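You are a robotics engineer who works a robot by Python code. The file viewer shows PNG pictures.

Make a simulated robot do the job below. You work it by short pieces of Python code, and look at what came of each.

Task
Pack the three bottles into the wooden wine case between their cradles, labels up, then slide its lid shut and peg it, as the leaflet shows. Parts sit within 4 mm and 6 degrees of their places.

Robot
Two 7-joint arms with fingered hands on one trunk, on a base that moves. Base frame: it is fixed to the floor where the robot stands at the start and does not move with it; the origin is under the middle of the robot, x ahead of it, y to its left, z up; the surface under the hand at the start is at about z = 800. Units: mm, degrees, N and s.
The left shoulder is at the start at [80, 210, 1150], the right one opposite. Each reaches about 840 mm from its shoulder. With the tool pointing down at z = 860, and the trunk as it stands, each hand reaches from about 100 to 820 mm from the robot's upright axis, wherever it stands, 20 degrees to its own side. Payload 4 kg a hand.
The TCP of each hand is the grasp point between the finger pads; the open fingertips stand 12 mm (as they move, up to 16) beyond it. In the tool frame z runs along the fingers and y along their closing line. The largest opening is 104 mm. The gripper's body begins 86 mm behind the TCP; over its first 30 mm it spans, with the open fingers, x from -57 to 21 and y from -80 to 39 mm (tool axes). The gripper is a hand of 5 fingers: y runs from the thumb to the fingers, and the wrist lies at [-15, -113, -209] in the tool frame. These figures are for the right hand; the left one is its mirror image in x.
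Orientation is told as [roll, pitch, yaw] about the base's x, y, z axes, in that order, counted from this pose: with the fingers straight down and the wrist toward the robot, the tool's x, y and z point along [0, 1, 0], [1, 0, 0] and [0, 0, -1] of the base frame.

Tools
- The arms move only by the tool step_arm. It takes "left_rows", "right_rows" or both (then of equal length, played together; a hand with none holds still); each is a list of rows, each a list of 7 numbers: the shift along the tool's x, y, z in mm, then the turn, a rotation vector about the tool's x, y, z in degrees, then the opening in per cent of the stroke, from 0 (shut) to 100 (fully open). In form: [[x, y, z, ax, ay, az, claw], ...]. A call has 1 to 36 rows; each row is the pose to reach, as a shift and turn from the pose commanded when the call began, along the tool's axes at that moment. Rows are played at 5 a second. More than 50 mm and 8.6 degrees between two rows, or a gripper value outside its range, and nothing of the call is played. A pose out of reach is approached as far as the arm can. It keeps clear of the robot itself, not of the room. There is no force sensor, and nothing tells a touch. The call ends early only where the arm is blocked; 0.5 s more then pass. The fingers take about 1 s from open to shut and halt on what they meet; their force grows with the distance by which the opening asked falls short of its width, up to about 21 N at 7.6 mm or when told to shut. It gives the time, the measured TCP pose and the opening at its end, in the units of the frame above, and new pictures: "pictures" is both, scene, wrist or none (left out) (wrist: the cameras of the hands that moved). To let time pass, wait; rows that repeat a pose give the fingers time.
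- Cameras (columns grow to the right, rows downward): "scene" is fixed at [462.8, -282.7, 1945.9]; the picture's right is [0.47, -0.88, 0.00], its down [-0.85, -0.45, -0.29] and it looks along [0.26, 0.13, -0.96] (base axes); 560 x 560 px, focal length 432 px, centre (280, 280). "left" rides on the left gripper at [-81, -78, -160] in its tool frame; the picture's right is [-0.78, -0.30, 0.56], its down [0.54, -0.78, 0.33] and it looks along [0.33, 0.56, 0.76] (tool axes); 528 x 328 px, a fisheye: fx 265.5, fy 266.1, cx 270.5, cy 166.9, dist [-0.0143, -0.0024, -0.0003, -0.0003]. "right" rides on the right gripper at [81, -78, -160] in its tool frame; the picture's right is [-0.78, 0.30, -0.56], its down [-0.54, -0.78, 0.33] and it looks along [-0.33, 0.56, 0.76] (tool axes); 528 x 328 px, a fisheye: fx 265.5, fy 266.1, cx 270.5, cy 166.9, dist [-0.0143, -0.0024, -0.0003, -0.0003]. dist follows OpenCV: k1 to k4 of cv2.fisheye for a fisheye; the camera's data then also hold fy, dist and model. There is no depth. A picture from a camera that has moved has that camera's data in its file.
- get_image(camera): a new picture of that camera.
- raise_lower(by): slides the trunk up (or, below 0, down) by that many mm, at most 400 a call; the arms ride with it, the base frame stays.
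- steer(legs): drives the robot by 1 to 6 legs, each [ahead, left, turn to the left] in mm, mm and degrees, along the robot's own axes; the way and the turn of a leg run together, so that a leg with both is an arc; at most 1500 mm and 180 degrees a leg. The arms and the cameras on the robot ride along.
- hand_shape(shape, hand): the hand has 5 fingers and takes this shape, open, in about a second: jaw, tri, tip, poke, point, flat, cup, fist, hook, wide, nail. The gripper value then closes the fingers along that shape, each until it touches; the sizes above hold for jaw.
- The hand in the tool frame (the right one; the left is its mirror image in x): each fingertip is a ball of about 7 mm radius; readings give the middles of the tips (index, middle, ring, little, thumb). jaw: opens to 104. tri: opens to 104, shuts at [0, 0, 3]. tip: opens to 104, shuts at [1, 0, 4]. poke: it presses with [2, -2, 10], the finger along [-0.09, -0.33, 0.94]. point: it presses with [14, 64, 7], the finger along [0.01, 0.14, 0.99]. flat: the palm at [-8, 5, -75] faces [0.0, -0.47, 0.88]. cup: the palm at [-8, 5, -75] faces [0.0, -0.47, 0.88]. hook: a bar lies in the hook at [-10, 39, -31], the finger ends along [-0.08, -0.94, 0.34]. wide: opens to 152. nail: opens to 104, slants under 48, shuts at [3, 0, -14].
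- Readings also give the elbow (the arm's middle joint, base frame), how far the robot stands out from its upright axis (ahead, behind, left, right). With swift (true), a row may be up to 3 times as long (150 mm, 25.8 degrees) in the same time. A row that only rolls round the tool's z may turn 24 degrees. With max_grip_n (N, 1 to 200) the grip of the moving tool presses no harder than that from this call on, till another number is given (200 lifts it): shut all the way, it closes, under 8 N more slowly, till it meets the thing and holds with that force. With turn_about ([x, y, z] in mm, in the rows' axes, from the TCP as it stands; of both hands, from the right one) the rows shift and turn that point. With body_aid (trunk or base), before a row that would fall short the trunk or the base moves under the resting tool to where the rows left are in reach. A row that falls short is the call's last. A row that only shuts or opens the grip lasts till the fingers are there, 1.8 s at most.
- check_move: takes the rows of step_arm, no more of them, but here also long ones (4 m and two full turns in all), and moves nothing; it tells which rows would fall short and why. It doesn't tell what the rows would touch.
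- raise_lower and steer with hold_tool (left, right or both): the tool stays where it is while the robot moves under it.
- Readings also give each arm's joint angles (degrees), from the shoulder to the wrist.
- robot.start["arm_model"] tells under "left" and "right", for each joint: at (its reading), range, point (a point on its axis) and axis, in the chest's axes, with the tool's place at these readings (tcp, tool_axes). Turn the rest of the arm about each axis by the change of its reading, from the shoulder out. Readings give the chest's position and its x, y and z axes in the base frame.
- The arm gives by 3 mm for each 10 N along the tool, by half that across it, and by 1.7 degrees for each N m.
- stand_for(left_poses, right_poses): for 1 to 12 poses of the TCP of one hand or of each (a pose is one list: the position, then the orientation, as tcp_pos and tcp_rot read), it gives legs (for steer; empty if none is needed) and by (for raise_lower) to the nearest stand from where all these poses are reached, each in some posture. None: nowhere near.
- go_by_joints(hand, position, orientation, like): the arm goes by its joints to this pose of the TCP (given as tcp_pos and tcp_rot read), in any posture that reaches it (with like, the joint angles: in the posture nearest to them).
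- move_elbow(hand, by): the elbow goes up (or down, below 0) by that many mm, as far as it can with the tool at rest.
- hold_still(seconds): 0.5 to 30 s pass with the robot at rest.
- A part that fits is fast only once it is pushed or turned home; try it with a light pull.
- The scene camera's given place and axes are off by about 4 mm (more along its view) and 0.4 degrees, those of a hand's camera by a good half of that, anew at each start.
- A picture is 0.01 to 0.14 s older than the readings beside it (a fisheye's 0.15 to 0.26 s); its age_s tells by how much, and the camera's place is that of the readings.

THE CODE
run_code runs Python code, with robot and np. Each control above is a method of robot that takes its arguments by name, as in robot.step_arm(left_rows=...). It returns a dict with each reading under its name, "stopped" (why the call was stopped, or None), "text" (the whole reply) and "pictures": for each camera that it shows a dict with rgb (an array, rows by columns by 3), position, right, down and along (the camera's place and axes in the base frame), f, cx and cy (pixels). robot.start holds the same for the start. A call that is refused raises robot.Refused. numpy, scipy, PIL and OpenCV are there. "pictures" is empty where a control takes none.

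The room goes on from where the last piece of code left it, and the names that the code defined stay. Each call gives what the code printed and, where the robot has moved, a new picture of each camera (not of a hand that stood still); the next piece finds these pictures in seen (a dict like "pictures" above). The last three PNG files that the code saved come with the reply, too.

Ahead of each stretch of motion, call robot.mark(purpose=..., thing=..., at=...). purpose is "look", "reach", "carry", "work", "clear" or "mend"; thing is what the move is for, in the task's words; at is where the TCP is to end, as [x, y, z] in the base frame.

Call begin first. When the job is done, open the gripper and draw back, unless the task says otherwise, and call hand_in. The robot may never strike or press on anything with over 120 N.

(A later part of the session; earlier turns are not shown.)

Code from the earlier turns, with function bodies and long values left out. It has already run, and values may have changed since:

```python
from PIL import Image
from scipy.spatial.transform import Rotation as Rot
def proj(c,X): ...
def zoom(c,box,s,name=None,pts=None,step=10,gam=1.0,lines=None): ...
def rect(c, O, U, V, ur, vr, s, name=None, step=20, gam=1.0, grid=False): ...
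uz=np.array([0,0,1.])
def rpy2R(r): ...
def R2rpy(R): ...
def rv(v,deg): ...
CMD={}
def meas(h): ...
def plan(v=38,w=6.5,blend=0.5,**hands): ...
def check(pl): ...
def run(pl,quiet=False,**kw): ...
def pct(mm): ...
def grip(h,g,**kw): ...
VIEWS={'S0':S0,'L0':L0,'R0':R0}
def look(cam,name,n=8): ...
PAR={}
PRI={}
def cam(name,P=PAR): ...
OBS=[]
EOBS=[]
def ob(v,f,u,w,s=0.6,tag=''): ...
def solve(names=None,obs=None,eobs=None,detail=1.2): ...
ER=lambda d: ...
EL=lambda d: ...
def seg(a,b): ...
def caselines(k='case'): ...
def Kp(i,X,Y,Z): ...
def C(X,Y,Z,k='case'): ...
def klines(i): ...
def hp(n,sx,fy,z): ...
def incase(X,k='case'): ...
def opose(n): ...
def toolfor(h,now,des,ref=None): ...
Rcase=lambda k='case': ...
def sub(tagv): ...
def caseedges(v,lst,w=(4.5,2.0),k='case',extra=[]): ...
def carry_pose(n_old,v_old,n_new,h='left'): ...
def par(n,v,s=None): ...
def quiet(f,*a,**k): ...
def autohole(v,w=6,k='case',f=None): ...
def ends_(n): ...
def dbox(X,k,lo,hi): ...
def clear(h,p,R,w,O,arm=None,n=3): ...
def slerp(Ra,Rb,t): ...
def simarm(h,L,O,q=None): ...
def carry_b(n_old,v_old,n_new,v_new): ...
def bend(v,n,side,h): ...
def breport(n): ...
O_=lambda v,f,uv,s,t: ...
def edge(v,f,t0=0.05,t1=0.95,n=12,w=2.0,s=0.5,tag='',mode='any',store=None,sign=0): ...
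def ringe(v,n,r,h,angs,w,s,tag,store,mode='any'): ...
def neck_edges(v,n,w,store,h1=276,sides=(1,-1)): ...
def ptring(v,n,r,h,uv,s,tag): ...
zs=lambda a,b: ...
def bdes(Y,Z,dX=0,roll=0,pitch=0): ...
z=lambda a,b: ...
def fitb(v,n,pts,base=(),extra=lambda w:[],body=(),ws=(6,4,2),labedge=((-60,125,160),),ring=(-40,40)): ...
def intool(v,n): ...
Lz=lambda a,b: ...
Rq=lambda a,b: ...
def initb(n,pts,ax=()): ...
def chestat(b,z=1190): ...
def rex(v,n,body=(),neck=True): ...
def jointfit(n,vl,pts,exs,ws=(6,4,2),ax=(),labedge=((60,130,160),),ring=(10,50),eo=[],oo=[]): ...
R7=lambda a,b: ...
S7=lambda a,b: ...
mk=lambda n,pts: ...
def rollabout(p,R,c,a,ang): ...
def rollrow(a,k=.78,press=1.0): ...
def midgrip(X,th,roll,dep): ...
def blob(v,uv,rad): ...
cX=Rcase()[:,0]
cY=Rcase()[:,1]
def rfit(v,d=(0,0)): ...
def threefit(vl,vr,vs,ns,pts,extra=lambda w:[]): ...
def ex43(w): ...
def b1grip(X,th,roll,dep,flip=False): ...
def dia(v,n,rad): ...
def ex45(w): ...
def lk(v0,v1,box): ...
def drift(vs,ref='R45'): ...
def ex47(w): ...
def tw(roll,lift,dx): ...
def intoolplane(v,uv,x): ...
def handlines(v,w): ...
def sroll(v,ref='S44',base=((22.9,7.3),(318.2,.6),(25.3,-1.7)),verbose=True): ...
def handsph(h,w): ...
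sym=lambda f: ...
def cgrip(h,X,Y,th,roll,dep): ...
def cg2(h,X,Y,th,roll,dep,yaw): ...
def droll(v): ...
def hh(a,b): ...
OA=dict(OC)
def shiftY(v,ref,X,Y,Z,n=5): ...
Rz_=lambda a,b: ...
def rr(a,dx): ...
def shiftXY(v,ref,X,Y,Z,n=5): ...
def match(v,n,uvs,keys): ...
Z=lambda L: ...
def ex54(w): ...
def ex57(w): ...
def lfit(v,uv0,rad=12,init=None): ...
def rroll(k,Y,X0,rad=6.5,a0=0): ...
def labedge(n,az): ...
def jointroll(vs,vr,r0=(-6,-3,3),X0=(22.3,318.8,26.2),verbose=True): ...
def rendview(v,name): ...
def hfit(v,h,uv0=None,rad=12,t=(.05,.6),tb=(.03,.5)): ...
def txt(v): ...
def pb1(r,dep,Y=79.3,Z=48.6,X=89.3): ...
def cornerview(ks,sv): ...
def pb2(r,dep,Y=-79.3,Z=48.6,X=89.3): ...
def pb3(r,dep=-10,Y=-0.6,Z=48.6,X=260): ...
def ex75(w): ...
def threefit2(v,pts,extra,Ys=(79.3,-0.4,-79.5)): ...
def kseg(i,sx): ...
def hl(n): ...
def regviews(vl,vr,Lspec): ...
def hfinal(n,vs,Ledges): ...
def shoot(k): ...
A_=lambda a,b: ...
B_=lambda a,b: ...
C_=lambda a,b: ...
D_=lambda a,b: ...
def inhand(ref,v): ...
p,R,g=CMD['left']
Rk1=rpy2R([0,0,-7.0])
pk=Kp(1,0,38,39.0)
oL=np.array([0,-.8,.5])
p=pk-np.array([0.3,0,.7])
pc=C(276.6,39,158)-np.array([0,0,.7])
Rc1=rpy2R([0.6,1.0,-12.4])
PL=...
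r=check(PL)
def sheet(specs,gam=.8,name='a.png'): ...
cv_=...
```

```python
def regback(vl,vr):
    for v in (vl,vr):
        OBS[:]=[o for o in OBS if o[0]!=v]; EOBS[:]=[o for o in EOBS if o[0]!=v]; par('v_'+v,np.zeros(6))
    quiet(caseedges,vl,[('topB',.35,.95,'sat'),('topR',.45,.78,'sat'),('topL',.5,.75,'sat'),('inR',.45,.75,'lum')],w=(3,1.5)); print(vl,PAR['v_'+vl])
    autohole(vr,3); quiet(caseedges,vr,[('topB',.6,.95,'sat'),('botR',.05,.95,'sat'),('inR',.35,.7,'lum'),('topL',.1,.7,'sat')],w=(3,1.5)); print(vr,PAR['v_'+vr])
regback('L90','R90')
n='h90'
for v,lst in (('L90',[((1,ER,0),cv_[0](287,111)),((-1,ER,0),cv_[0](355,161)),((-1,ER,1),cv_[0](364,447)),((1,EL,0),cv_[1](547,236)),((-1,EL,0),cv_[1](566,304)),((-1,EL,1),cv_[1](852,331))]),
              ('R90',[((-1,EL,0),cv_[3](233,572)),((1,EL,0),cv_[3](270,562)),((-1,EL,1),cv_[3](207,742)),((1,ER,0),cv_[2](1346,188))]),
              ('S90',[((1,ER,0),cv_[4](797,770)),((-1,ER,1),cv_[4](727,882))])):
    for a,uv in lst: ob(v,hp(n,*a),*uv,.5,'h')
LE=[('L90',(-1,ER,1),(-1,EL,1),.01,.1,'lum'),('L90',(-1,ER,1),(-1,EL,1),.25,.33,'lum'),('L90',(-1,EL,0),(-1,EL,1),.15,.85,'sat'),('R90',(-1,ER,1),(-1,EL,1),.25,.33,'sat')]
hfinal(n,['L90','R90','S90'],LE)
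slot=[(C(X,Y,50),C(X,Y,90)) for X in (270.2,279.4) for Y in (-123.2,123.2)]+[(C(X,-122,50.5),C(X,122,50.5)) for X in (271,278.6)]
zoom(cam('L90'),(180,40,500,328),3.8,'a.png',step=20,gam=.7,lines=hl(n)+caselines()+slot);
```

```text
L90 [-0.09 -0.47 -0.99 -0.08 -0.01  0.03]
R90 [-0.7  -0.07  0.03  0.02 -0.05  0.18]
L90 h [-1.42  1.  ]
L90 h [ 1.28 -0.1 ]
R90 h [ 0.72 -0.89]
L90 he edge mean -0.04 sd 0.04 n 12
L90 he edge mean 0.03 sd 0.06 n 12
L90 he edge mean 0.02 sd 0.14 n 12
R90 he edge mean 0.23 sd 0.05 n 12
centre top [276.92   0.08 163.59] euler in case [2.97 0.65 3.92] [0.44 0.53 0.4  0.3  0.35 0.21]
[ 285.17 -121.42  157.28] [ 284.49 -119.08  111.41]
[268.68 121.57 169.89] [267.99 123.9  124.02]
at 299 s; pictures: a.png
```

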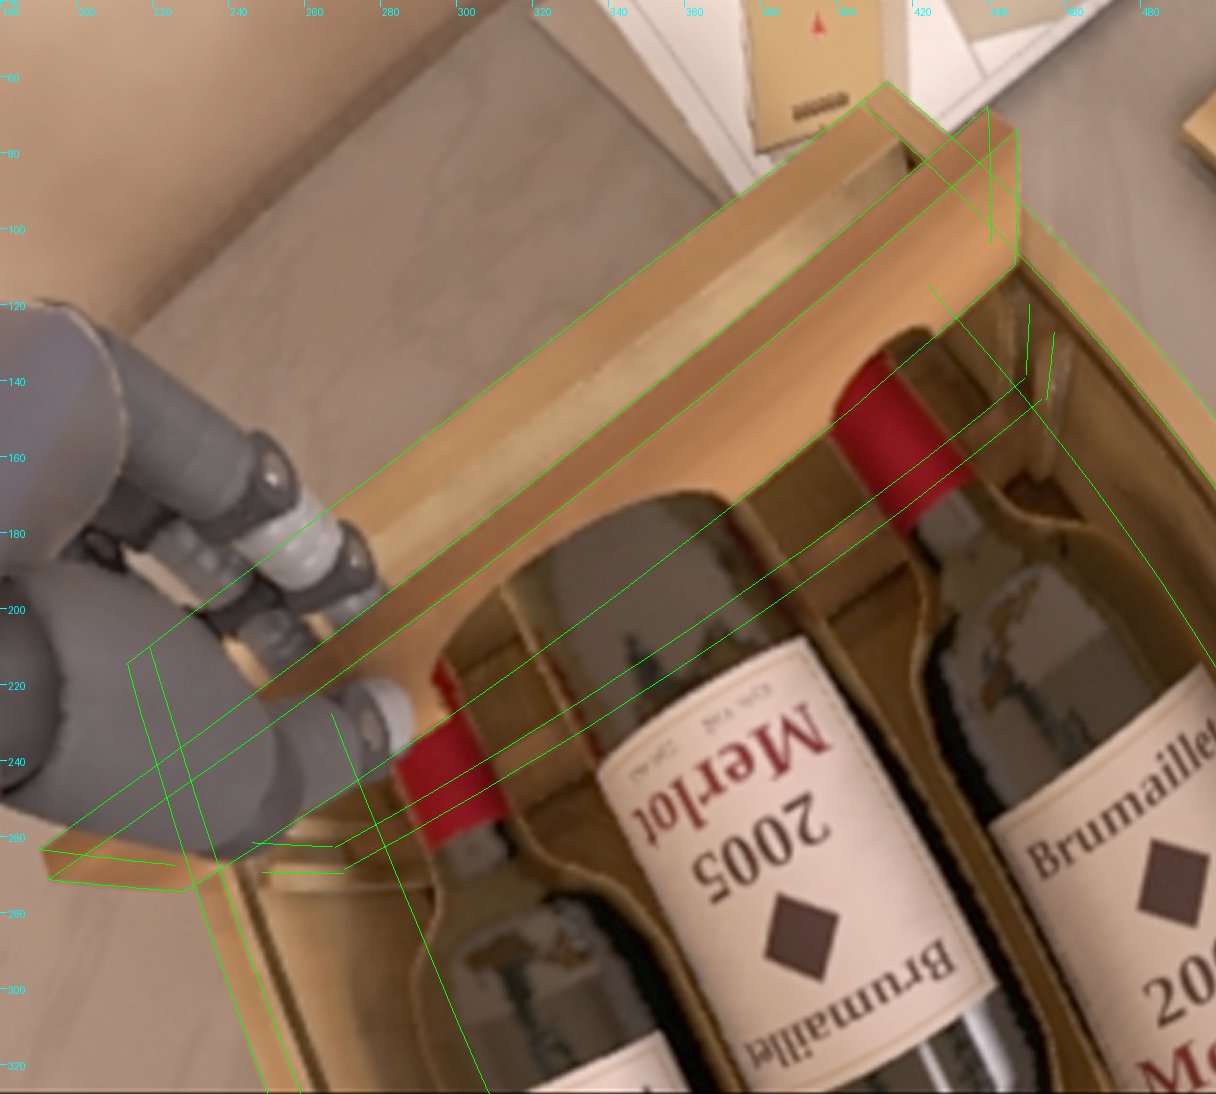

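```python
des=(C(274.8,0,156.5),Rcase())
p1,R1=toolfor('left',opose('h90'),des)
print(incase(p1),R2rpy(R1), clear('left',p1+[0,0,-61],R1,6,{k:OA[k] for k in OA if k not in('crB','k1')},n=3), clear('left',p1+[0,0,-61],R1,22,{k:OA[k] for k in OA if k not in('crB','k1')},n=3))
run(plan(left=[(p1,R1,0,8)],w=3,blend=.4))
shoot(91); regback('L91','R91'); droll('S91')
carry_pose('h90','L90','h91'); PRI['h91']=(PAR['h91'].copy(),np.array([5,5,5,3,3,3.]))
cv_=sheet([('L91',405,55,60),('L91',185,235,60),('R91',220,55,45),('R91',170,0,45),('S91',325,245,40)])
```

```text
[277.21  38.48 148.24] [ -2.26  -0.01 -16.33] [(2.8, 'b3', 0), (7.2, 'wallB', 7), (18.5, 'b1', 10)] [(2.1, 'b3', 0), (4.7, 'wallB', 7), (18.8, 'b1', 10)]
t 300.6 stopped None base [155.2, -15.3, -8.7] chest [161.8, -16.6, 1190.2]
left [ 857.5 -113.2  951.2] [-2.3, 0.2, -16.6] w 1.6 | meas-cmd [-0.6  -1.76  0.73] [ 0.02  0.21 -0.27] 
   q [-27.5, 66.8, 27.0, 44.5, -24.0, -70.0, 0.8] elbow [481.2, 18.6, 1055.2]
L91 [-0.01 -1.   -0.13 -0.09 -0.    0.02]
R91 [-0.5   0.45  0.25  0.06  0.03  0.11]
S91 | X 23.1 roll  -2.5 (33/150) | X 319.0 roll   3.3 (33/155) | X 27.0 roll   6.5 (33/148)
at 301 s; pictures: scene, left, a.png
```

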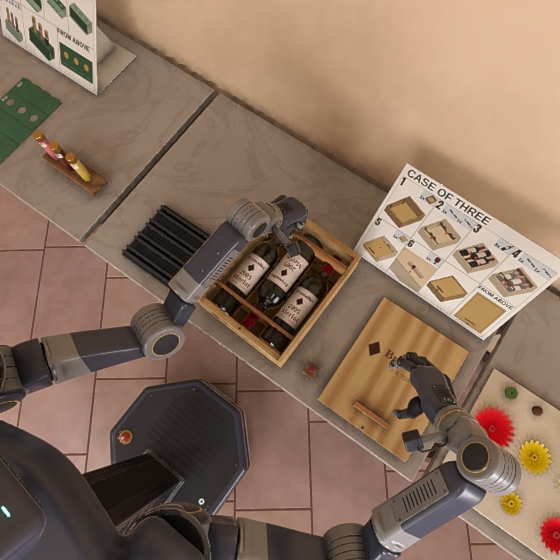

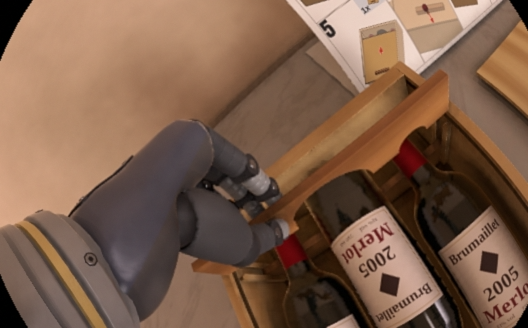

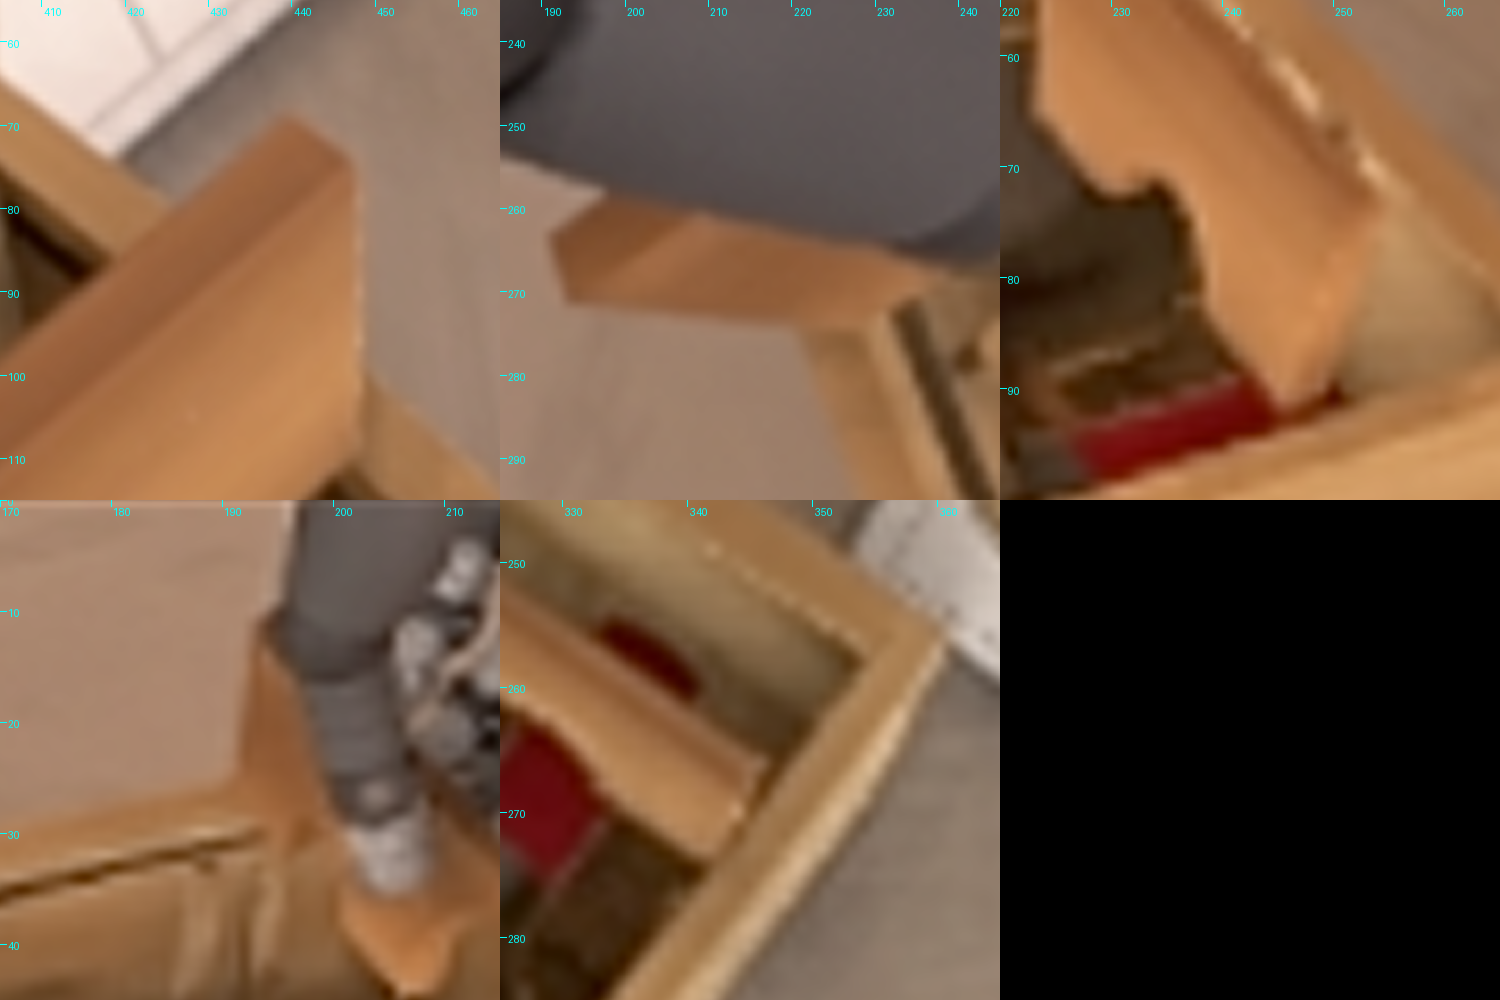

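```python
n='h91'
for v,lst in (('L91',[((1,ER,0),cv_[0](290,112)),((-1,ER,0),cv_[0](355,161)),((-1,ER,1),cv_[0](364,447)),((1,EL,0),cv_[1](547,236)),((-1,EL,0),cv_[1](566,304)),((-1,EL,1),cv_[1](852,331))]),
              ('R91',[((-1,EL,0),cv_[3](257,622)),((1,ER,0),cv_[2](1388,207)),((-1,ER,1),cv_[2](1283,414)),((1,ER,1),cv_[2](1322,402))]),
              ('S91',[((1,ER,0),cv_[4](770,762)),((-1,ER,1),cv_[4](708,864))])):
    for a,uv in lst: ob(v,hp(n,*a),*uv,.5,'h')
LE=[('L91',(-1,ER,1),(-1,EL,1),.02,.1,'lum'),('L91',(-1,ER,1),(-1,EL,1),.25,.33,'lum'),('L91',(-1,EL,0),(-1,EL,1),.15,.7,'sat'),('R91',(-1,ER,1),(-1,EL,1),.25,.33,'sat')]
hfinal(n,['L91','R91','S91'],LE)
zoom(cam('L91'),(180,40,500,328),3.8,'a.png',step=20,gam=.7,lines=hl(n)+caselines()+slot);
```

```text
L91 h [-1.28  1.02]
L91 h [ 1.3  -0.19]
L91 he edge mean -0.00 sd 0.04 n 12
L91 he edge mean 0.01 sd 0.03 n 12
L91 he edge mean 0.02 sd 0.12 n 12
R91 he edge mean 0.17 sd 0.08 n 12
centre top [273.81  -0.82 157.2 ] euler in case [ 0.01  0.31 -0.21] [0.44 0.42 0.37 0.24 0.35 0.19]
[ 273.38 -122.75  157.18] [ 273.13 -122.74  111.25]
[274.25 121.12 157.22] [274.   121.12 111.28]
at 301 s; pictures: a.png
```

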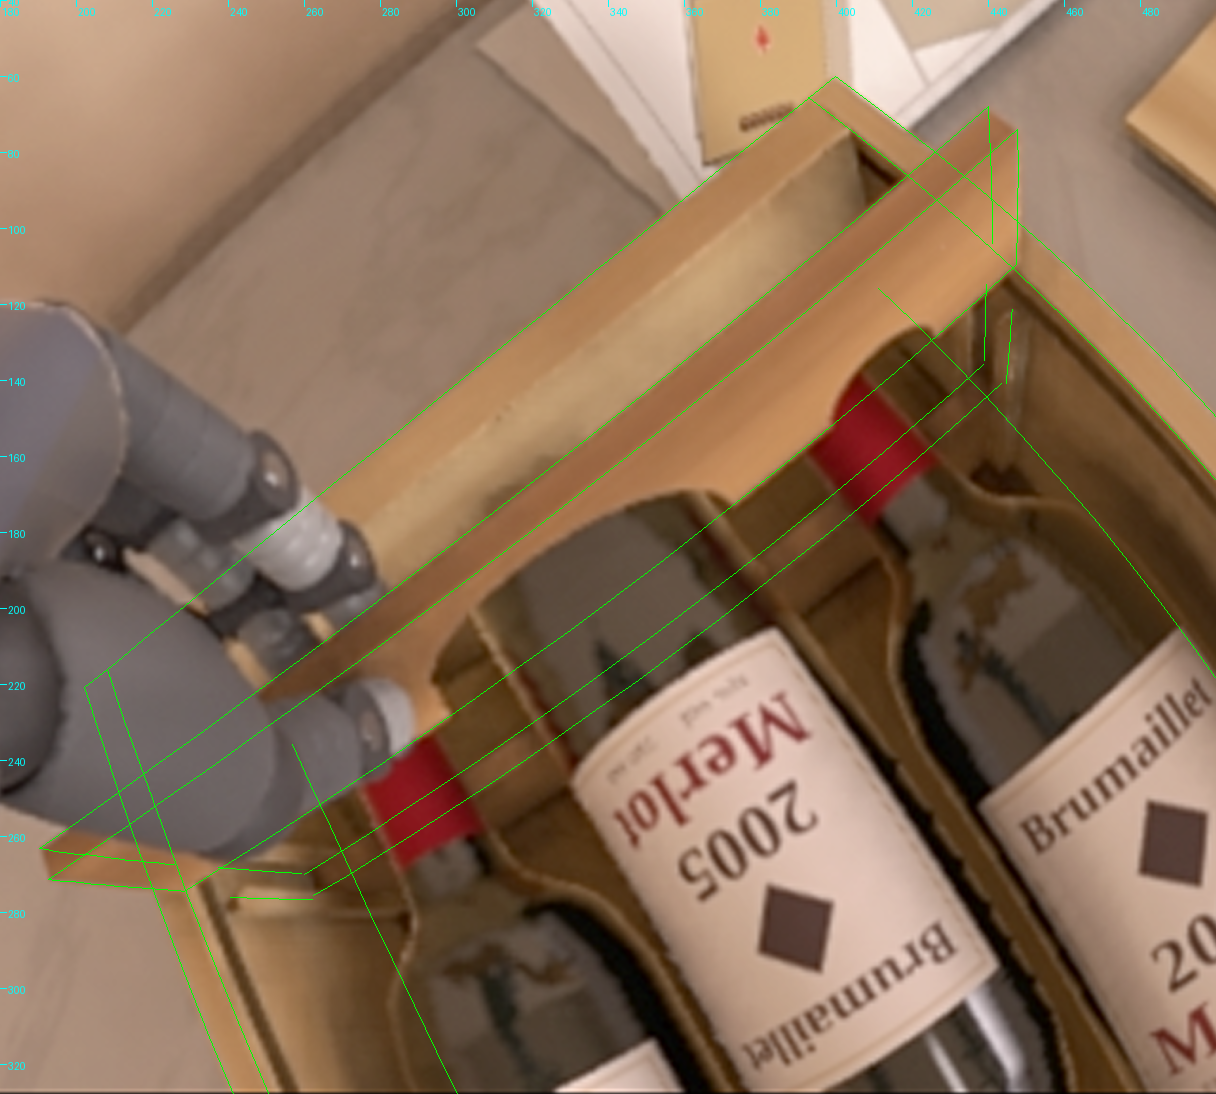

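```python
p,R,_=CMD['left']; pa=p+cY*0.7+cX*1.1; Ra=rv(uz,.15)@R
run({'left':[(pa+[0,0,-z],Ra,0) for z in (0,1.5,5,11,18,25,31,33)]})
look('left','L92',1); look('scene','S92',2); droll('S92')
cv_=sheet([('L91',405,55,60),('L91',185,235,60),('L91',270,150,120),('L92',405,55,60),('L92',185,235,60),('L92',270,150,120)],gam=.7)
```

```text
t 302.5 stopped None base [155.2, -15.3, -8.7] chest [161.4, -15.6, 1190.5]
left [ 859.5 -110.6  919.6] [-2.2, 0.1, -16.5] w 1.6 | meas-cmd [0.2  0.33 2.13] [ 0.09  0.09 -0.32] 
   q [-27.0, 64.2, 27.1, 42.9, -23.3, -66.0, 1.1] elbow [474.6, 20.3, 1045.5]
S92 | X 23.2 roll  -3.0 (33/144) | X 319.2 roll   3.9 (30/147) | X 26.7 roll   7.0 (34/149)
at 303 s; pictures: scene, left, a.png
```

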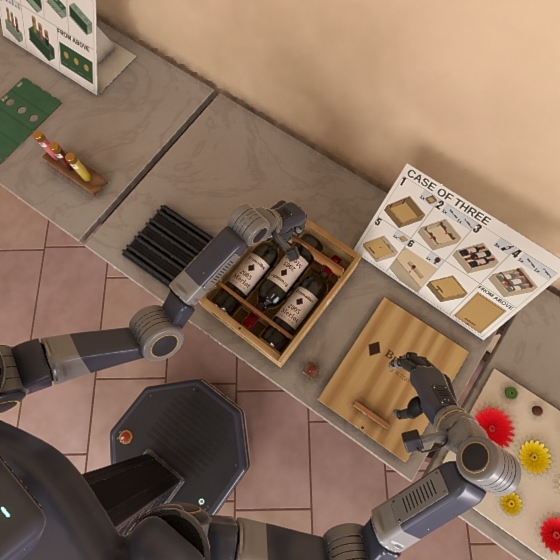

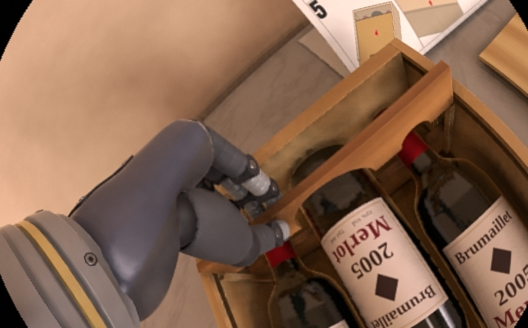

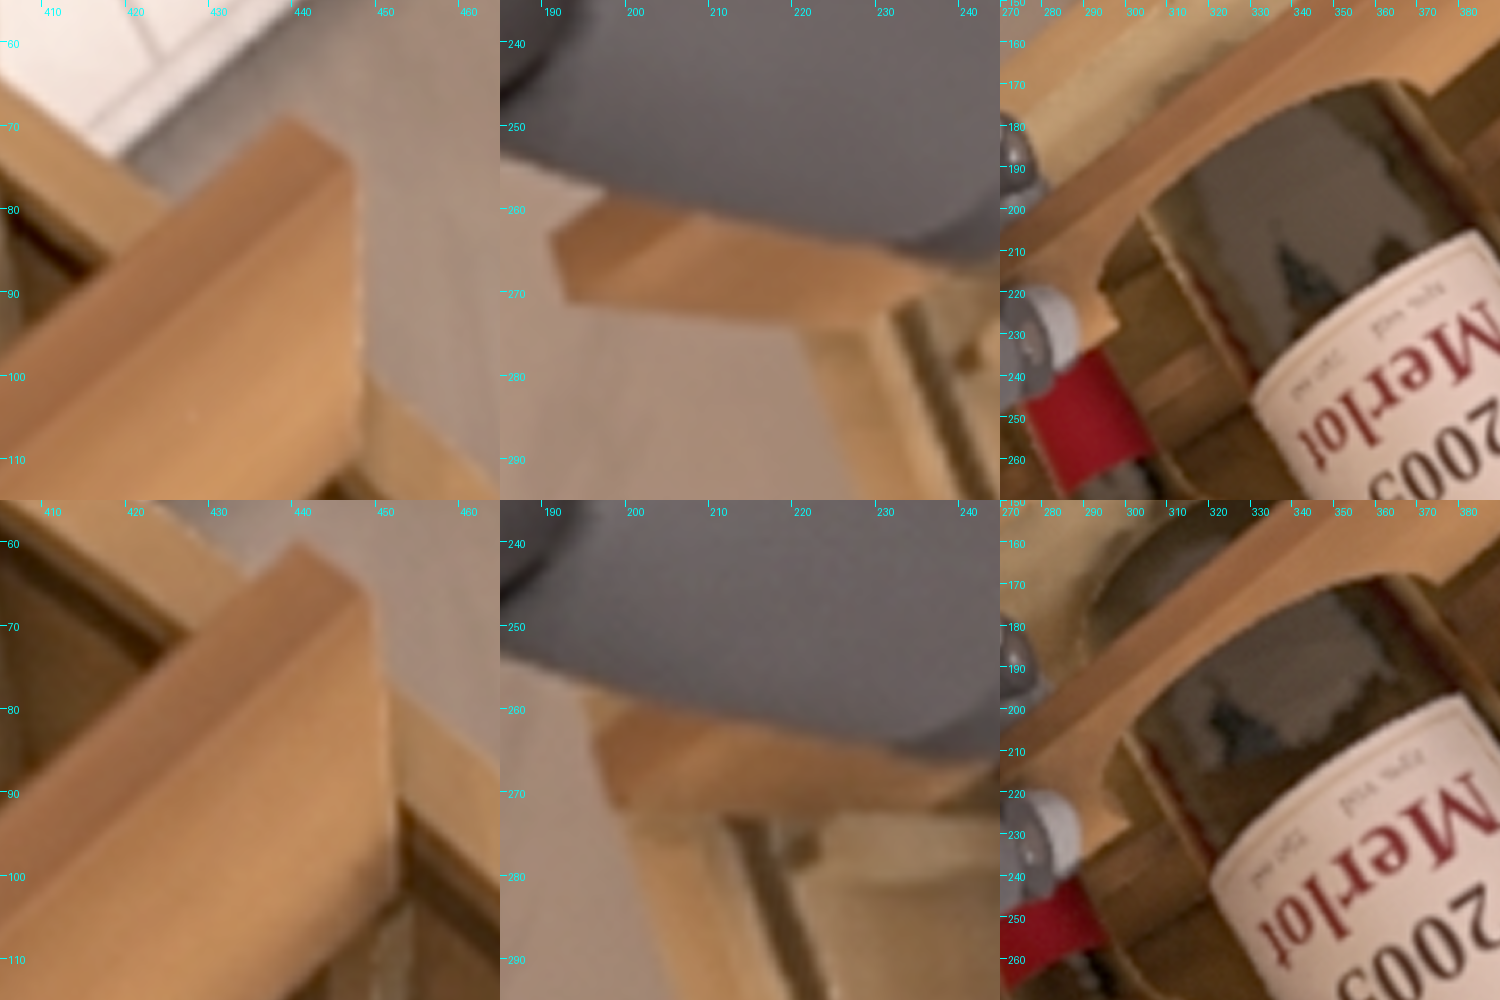

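```python
look('right','R92',2); regback('L92','R92')
carry_pose('h91','L91','h92'); PRI['h92']=(PAR['h92'].copy(),np.array([5,5,5,6,3,3.]))
n='h92'
for a,uv in [((1,ER,0),cv_[3](298,537)),((-1,ER,0),cv_[3](372,597)),((-1,ER,1),cv_[3](401,896)),((1,EL,0),cv_[4](590,735)),((-1,EL,0),cv_[4](610,808))]: ob('L92',hp(n,*a),*uv,.5,'h')
cv2_=sheet([('R92',215,60,45),('R92',170,5,45),('S92',320,250,40),('L92',425,80,50),('L92',200,250,50)],gam=.7,name='b.png')
LE=[('L92',(-1,ER,1),(-1,EL,1),.03,.1,'lum'),('L92',(-1,ER,1),(-1,EL,1),.25,.33,'lum')]
hfinal(n,['L92','R92'],LE)
zoom(cam('L92'),(180,40,500,328),3.8,'a.png',step=20,gam=.7,lines=hl(n)+slot);
```

```text
L92 [-1.59  0.35 -0.48  0.08  0.09 -0.07]
R92 [-0.51 -0.38 -0.35 -0.08  0.05  0.06]
L92 he edge mean 0.18 sd 0.07 n 12
L92 he edge mean -0.06 sd 0.05 n 12
centre top [273.04   3.58 129.23] euler in case [-5.71 -0.03 -1.86] [0.52 1.64 0.67 0.94 0.59 0.5 ]
[ 269.1  -117.68  141.37] [ 268.98 -122.25   95.66]
[276.98 124.85 117.1 ] [276.86 120.28  71.39]
at 303 s; pictures: b.png, a.png
```

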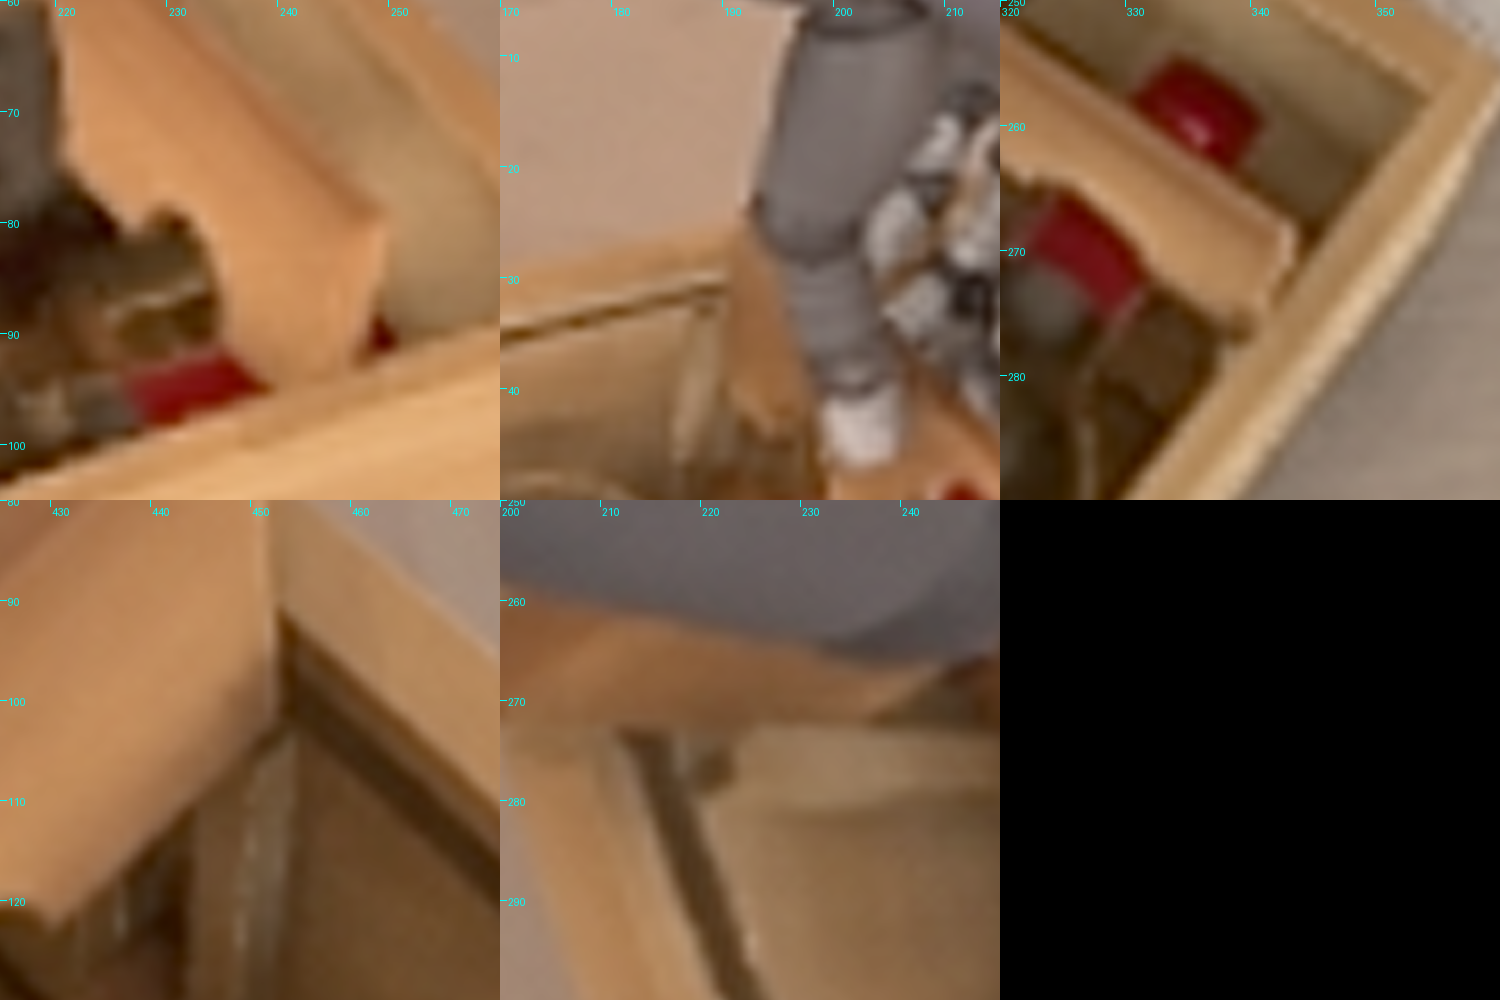

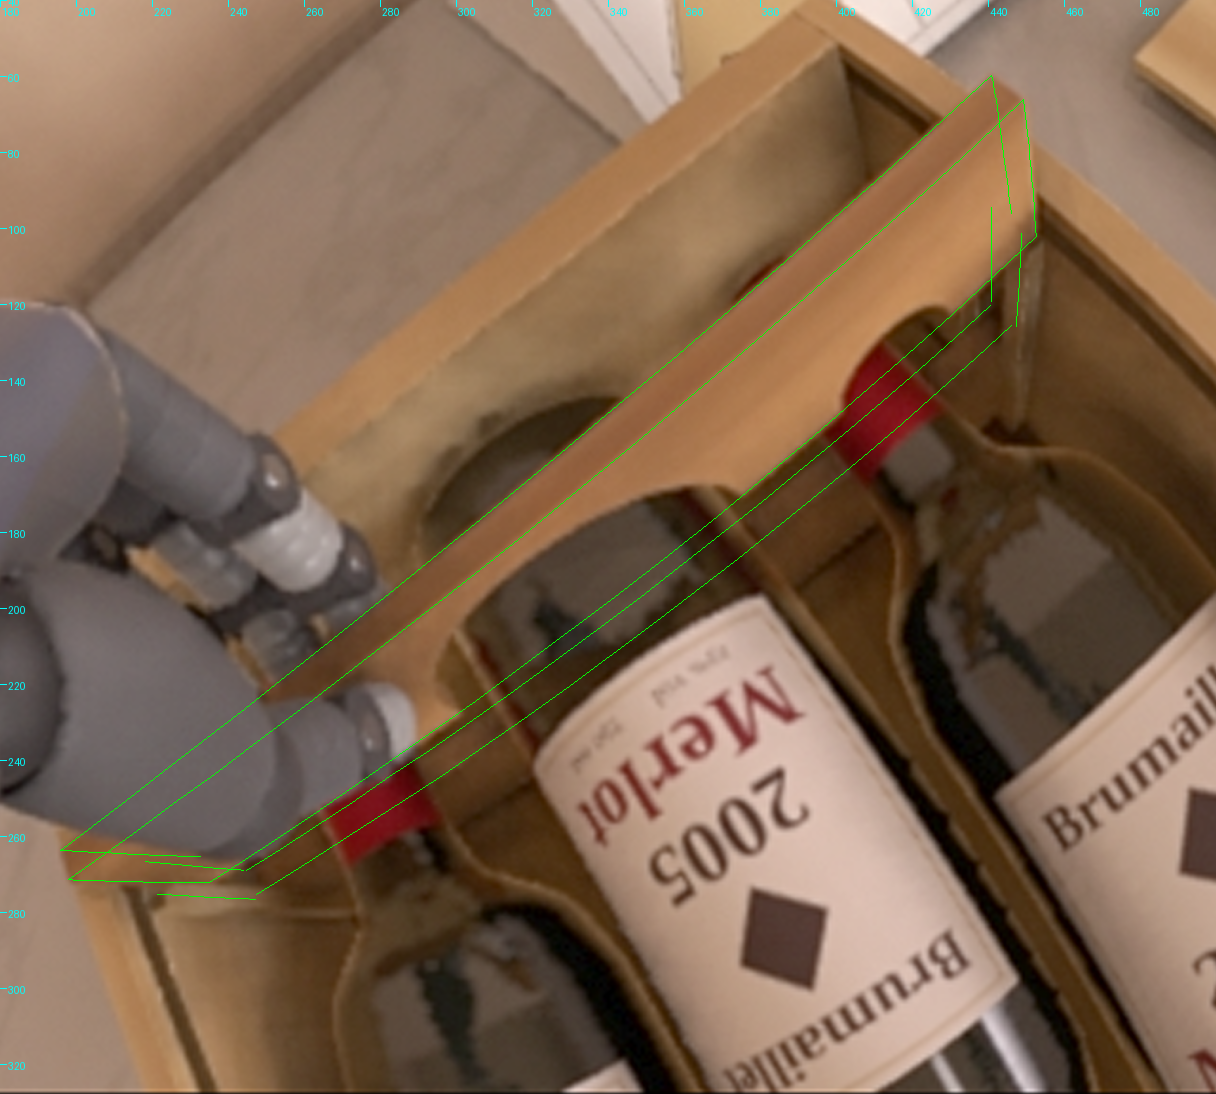

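```python
ob('R92',hp(n,1,ER,0),*cv2_[0](389,214),.5,'h'); ob('S92',hp(n,1,ER,0),*cv2_[2](1303,232),.5,'h'); ob('S92',hp(n,-1,ER,1),*cv2_[2](1250,322),.7,'h')
edge('R92',seg(hp(n,-1,EL,0),hp(n,-1,EL,1)),.25,.6,mode='lum',tag='hv',w=2)
hfinal(n,['L92','R92','S92'],LE)
# lower cradle's top edges seen in L90/L91
for v in ('L90','L91'):
    c=cam(v)
    im=rect(c,*[0]) if False else None
```

```text
L92 h [-0.74 -0.22]
S92 h [-0.95 -0.08]
S92 h [0.2  1.54]
L92 he edge mean 0.11 sd 0.04 n 12
L92 he edge mean 0.01 sd 0.04 n 12
centre top [273.26   2.41 128.84] euler in case [-4.97  0.36 -1.37] [0.43 0.49 0.38 0.28 0.39 0.19]
[ 270.43 -119.04  139.4 ] [ 270.05 -123.01   93.64]
[276.1  123.85 118.29] [275.72 119.88  72.53]
at 303 s; pictures: none, as the robot has not moved
```

```python
ims=[]
for v,Y in (('L90',-119),('L91',-119),('L87',-119),('L90',119),('R88' if 'R88' in VIEWS else 'R87',119),('R76',119)):
    ims.append(rect(cam(v),C(0,Y,0),cX,uz,(250,300),(112,52),8,step=5,gam=.55))
W=Image.new('RGB',(1200,960))
for i,im in enumerate(ims): W.paste(im,(400*(i%3),480*(i//3)))
W.save('a.png')
ims=[rect(cam(v),C(0,0,50.3),-cY,cX,(-125,125),(295,255),6,step=5,gam=.6) for v in ('L90','L91','S88')]
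W=Image.new('RGB',(1500,720))
for i,im in enumerate(ims): W.paste(im,(0,240*i))
W.save('b.png')
```

```text
at 303 s; pictures: a.png, b.png
```

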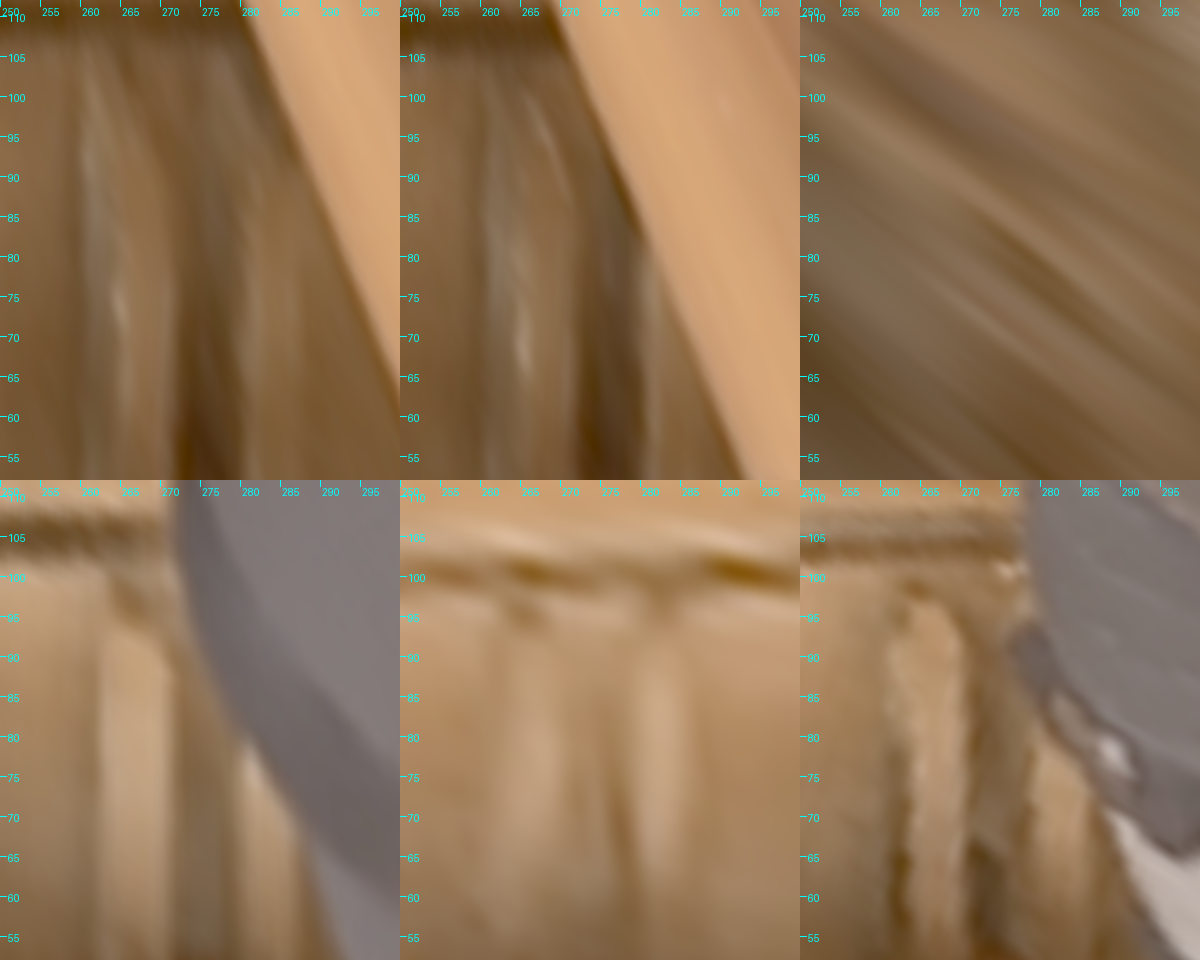

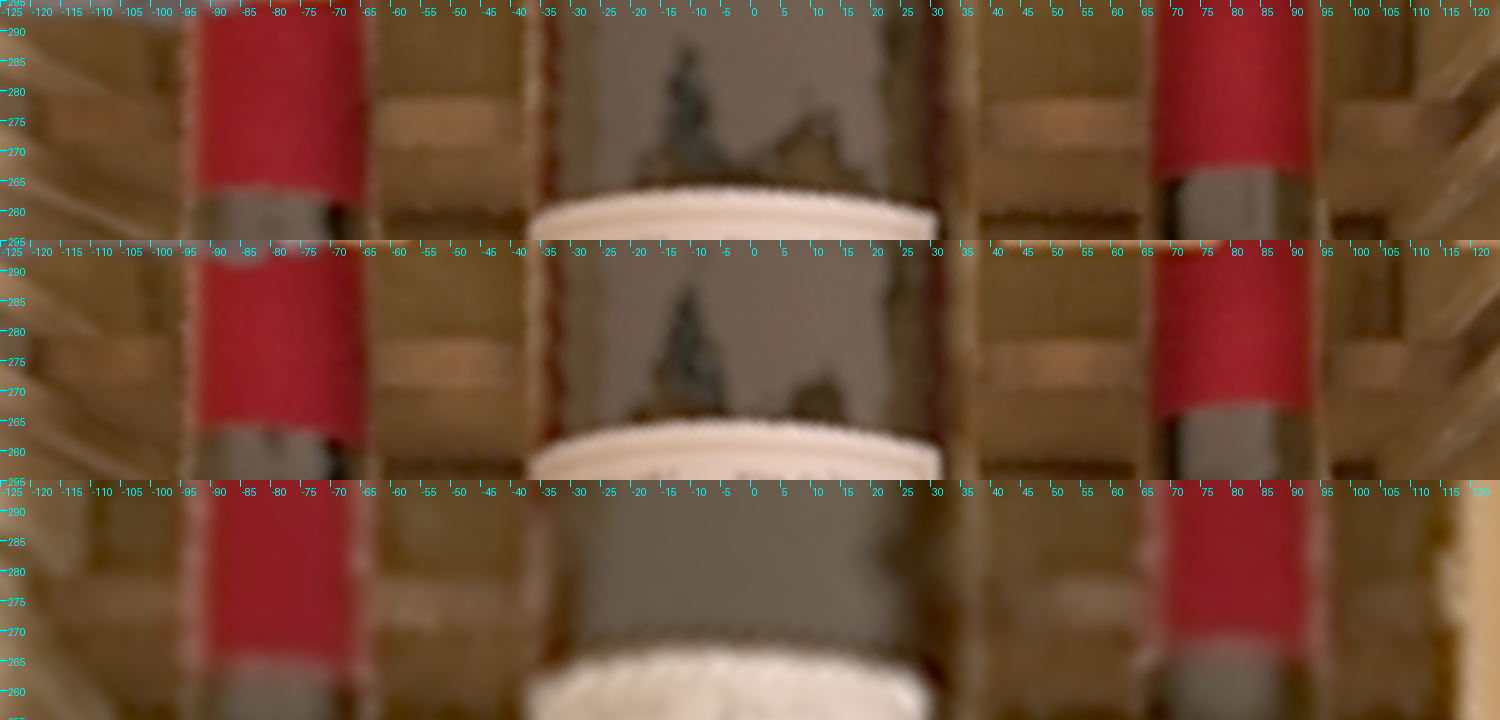

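```python
robot.mark(purpose='mend',thing='upper cradle (back)',at=list(map(float,C(277,39,138))))
now=opose('h92'); ref=(CMD['left'][0]+[0,0,1.5],CMD['left'][1])
mid=(C(273.6,1.0,141.5),Rcase()@Rot.from_euler('xyz',[-1.2,.2,-1.0],degrees=True).as_matrix())
des=(C(275.4,0.3,146.5),Rcase())
a=toolfor('left',now,mid,ref); b=toolfor('left',now,des,ref); print(incase(a[0]),R2rpy(a[1]),incase(b[0]),R2rpy(b[1]))
run(plan(left=[a+(0,7),b+(0,5)],w=2,blend=.3))
shoot(93); regback('L93','R93'); droll('S93')
carry_pose('h92','L92','h93'); PRI['h93']=(PAR['h93'].copy(),np.array([5,5,5,6,3,3.]))
cv_=sheet([('L93',405,55,60),('L93',185,235,60),('R93',215,60,45),('R93',170,5,45),('S93',320,250,40)])
```

```text
[278.46  38.52 131.85] [  1.5    0.19 -15.82] [279.64  38.09 137.66] [  2.71   0.11 -14.82]
t 303.8 stopped None base [155.2, -15.3, -8.7] chest [161.9, -16.1, 1189.4]
left [ 860.4 -112.3  940.3] [3.0, 0.5, -15.0] w 1.0 | meas-cmd [-0.03 -0.08  0.41] [ 0.38  0.3  -0.18] 
   q [-27.8, 67.3, 23.8, 40.8, -28.5, -68.6, 4.8] elbow [481.9, 16.2, 1058.6]
L93 [-0.84 -0.67 -1.72 -0.08  0.01 -0.02]
R93 [-0.29  0.5   0.09 -0.   -0.04  0.13]
S93 | X 23.1 roll  -3.5 (32/144) | X 319.5 roll   5.0 (31/146) | X 26.3 roll   8.9 (32/151)
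at 304 s; pictures: scene, left, a.png
```

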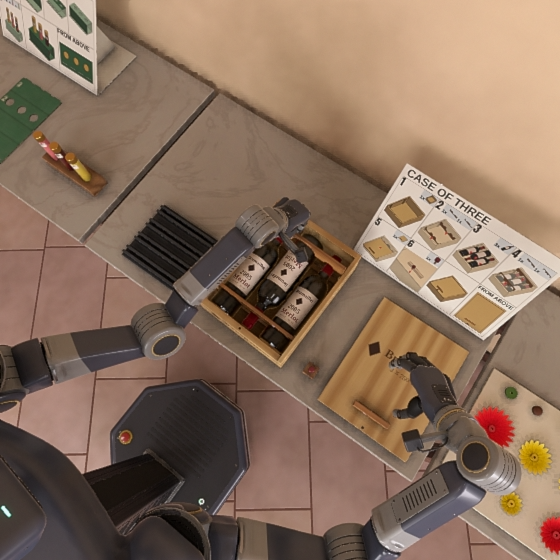

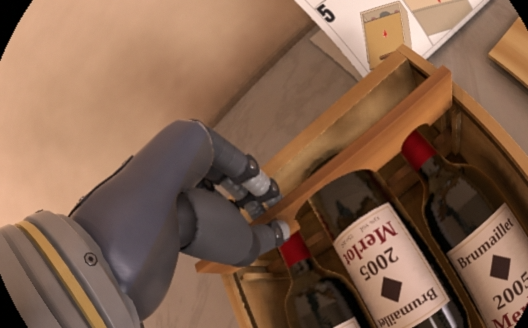

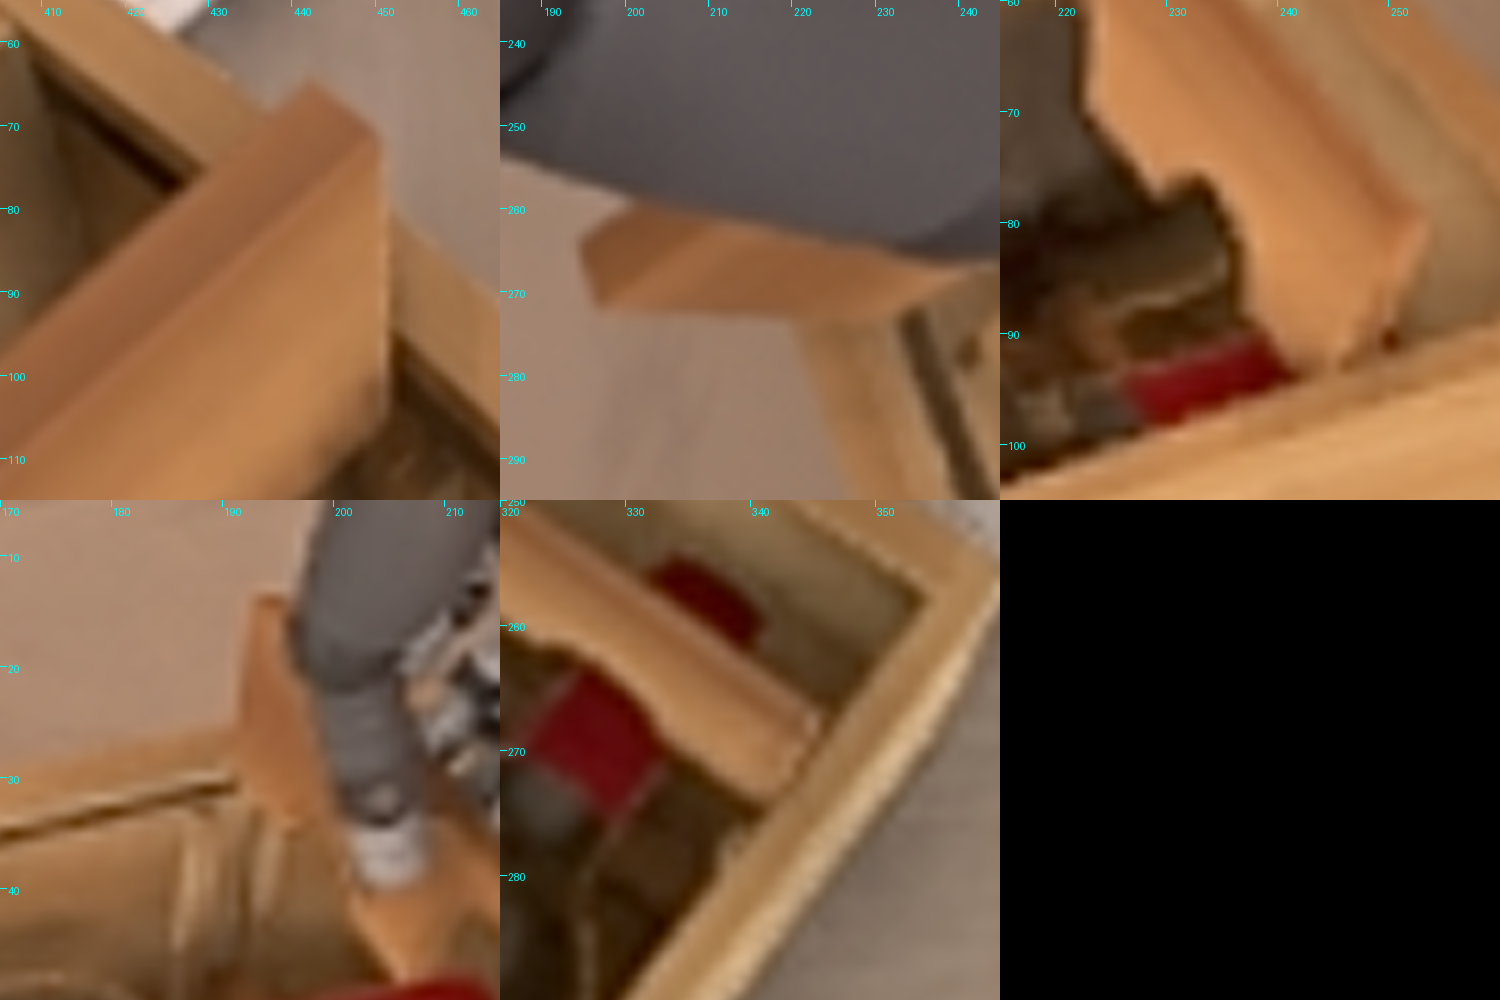

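```python
n='h93'
for v,lst in (('L93',[((1,ER,0),cv_[0](311,78)),((-1,ER,0),cv_[0](381,134)),((-1,ER,1),cv_[0](390,415)),((1,EL,0),cv_[1](577,243)),((-1,EL,0),cv_[1](599,309)),((-1,EL,1),cv_[1](880,321))]),
              ('R93',[((-1,EL,0),cv_[3](253,597)),((1,EL,0),cv_[3](288,592)),((1,ER,0),cv_[2](1428,209))]),
              ('S93',[((1,ER,0),cv_[4](825,716)),((-1,ER,1),cv_[4](764,803))])):
    for a,uv in lst: ob(v,hp(n,*a),*uv,.5,'h')
LE=[('L93',(-1,ER,1),(-1,EL,1),.02,.1,'lum'),('L93',(-1,ER,1),(-1,EL,1),.25,.33,'lum'),('L93',(-1,EL,0),(-1,EL,1),.15,.6,'sat'),('R93',(-1,ER,1),(-1,EL,1),.25,.33,'sat')]
hfinal(n,['L93','R93','S93'],LE)
# free length
par('kd2',PAR['kdim'].copy(),[2,.01,.01,.01,.3]); keep=PAR['kdim'].copy(); keepP=PRI['kdim']; PRI['kdim']=(keep,np.array([3,.01,.01,.01,.3])); kh0=PAR['kh'].copy(); hs={k:PAR[k].copy() for k in ('h90','h91','h93')}
vs=['L90','R90','S90','L91','R91','S91','L93','R93','S93']
quiet(solve,['kdim','kh','h90','h91','h93'],*sub(vs),detail=False); print(PAR['kdim'],PAR['kh']); ends_('h91'); ends_('h93')
PAR['kdim']=keep; PRI['kdim']=keepP; PAR['kh']=kh0; PAR.update(hs); PAR.pop('kd2');
```

```text
L93 h [-0.58  0.8 ]
L93 h [ 2.07 -0.51]
L93 he edge mean 0.04 sd 0.08 n 12
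L93 he edge mean 0.02 sd 0.05 n 12
L93 he edge mean 0.04 sd 0.18 n 12
R93 he edge mean -0.09 sd 0.10 n 12
centre top [275.8   -0.12 143.99] euler in case [ 1.52 -1.15  0.01] [0.42 0.47 0.39 0.28 0.35 0.2 ]
[ 275.89 -122.01  140.76] [ 276.81 -120.79   94.85]
[275.71 121.78 147.22] [276.63 122.99 101.31]
[123.29  79.74  37.74  15.2    3.89] [43.73]
[ 273.65 -122.91  156.46] [ 272.5  -123.3   112.74]
[275.95 123.65 154.19] [274.8  123.26 110.48]
[ 276.07 -121.97  140.21] [ 276.14 -121.18   96.48]
[277.3  124.57 144.65] [277.37 125.36 100.92]
at 304 s; pictures: none, as the robot has not moved
```

```python
now=opose('h93')
def bydes(X,Y,Z_,tilt):
    R=Rcase()@Rot.from_euler('x',tilt,degrees=True).as_matrix(); return toolfor('left',now,(C(X,Y,Z_)+R@[0,0,45.9],R))
W_=[bydes(276,1.0,97,1.5),bydes(275.5,.9,94.5,1.5),bydes(275.4,-.3,93.8,1.3),bydes(275.4,-.4,91,.7),bydes(275.4,-.3,87,.2),bydes(275.4,0,82,0),bydes(275.4,0,78,0),bydes(275.4,0,77,0)]
robot.mark(purpose='carry',thing='upper cradle (back)',at=list(map(float,C(277,39,86.5))))
run({'left':[w+(0,) for w in W_]})
look('left','L94',1)
cv_=sheet([('L93',405,55,60),('L93',185,235,60),('L93',270,150,120),('L94',405,55,60),('L94',185,235,60),('L94',270,150,120)],gam=.7)
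```

```text
t 305.6 stopped None base [155.2, -15.3, -8.7] chest [161.8, -16.1, 1189.2]
left [ 859.4 -112.9  917.4] [1.6, 1.2, -15.2] w 0.9 | meas-cmd [-0.51 -0.7  -0.32] [ 0.51 -0.04 -0.35] 
   q [-27.9, 66.0, 26.5, 39.7, -28.8, -66.2, 4.3] elbow [472.7, 18.4, 1050.5]
at 306 s; pictures: scene, left, a.png
```

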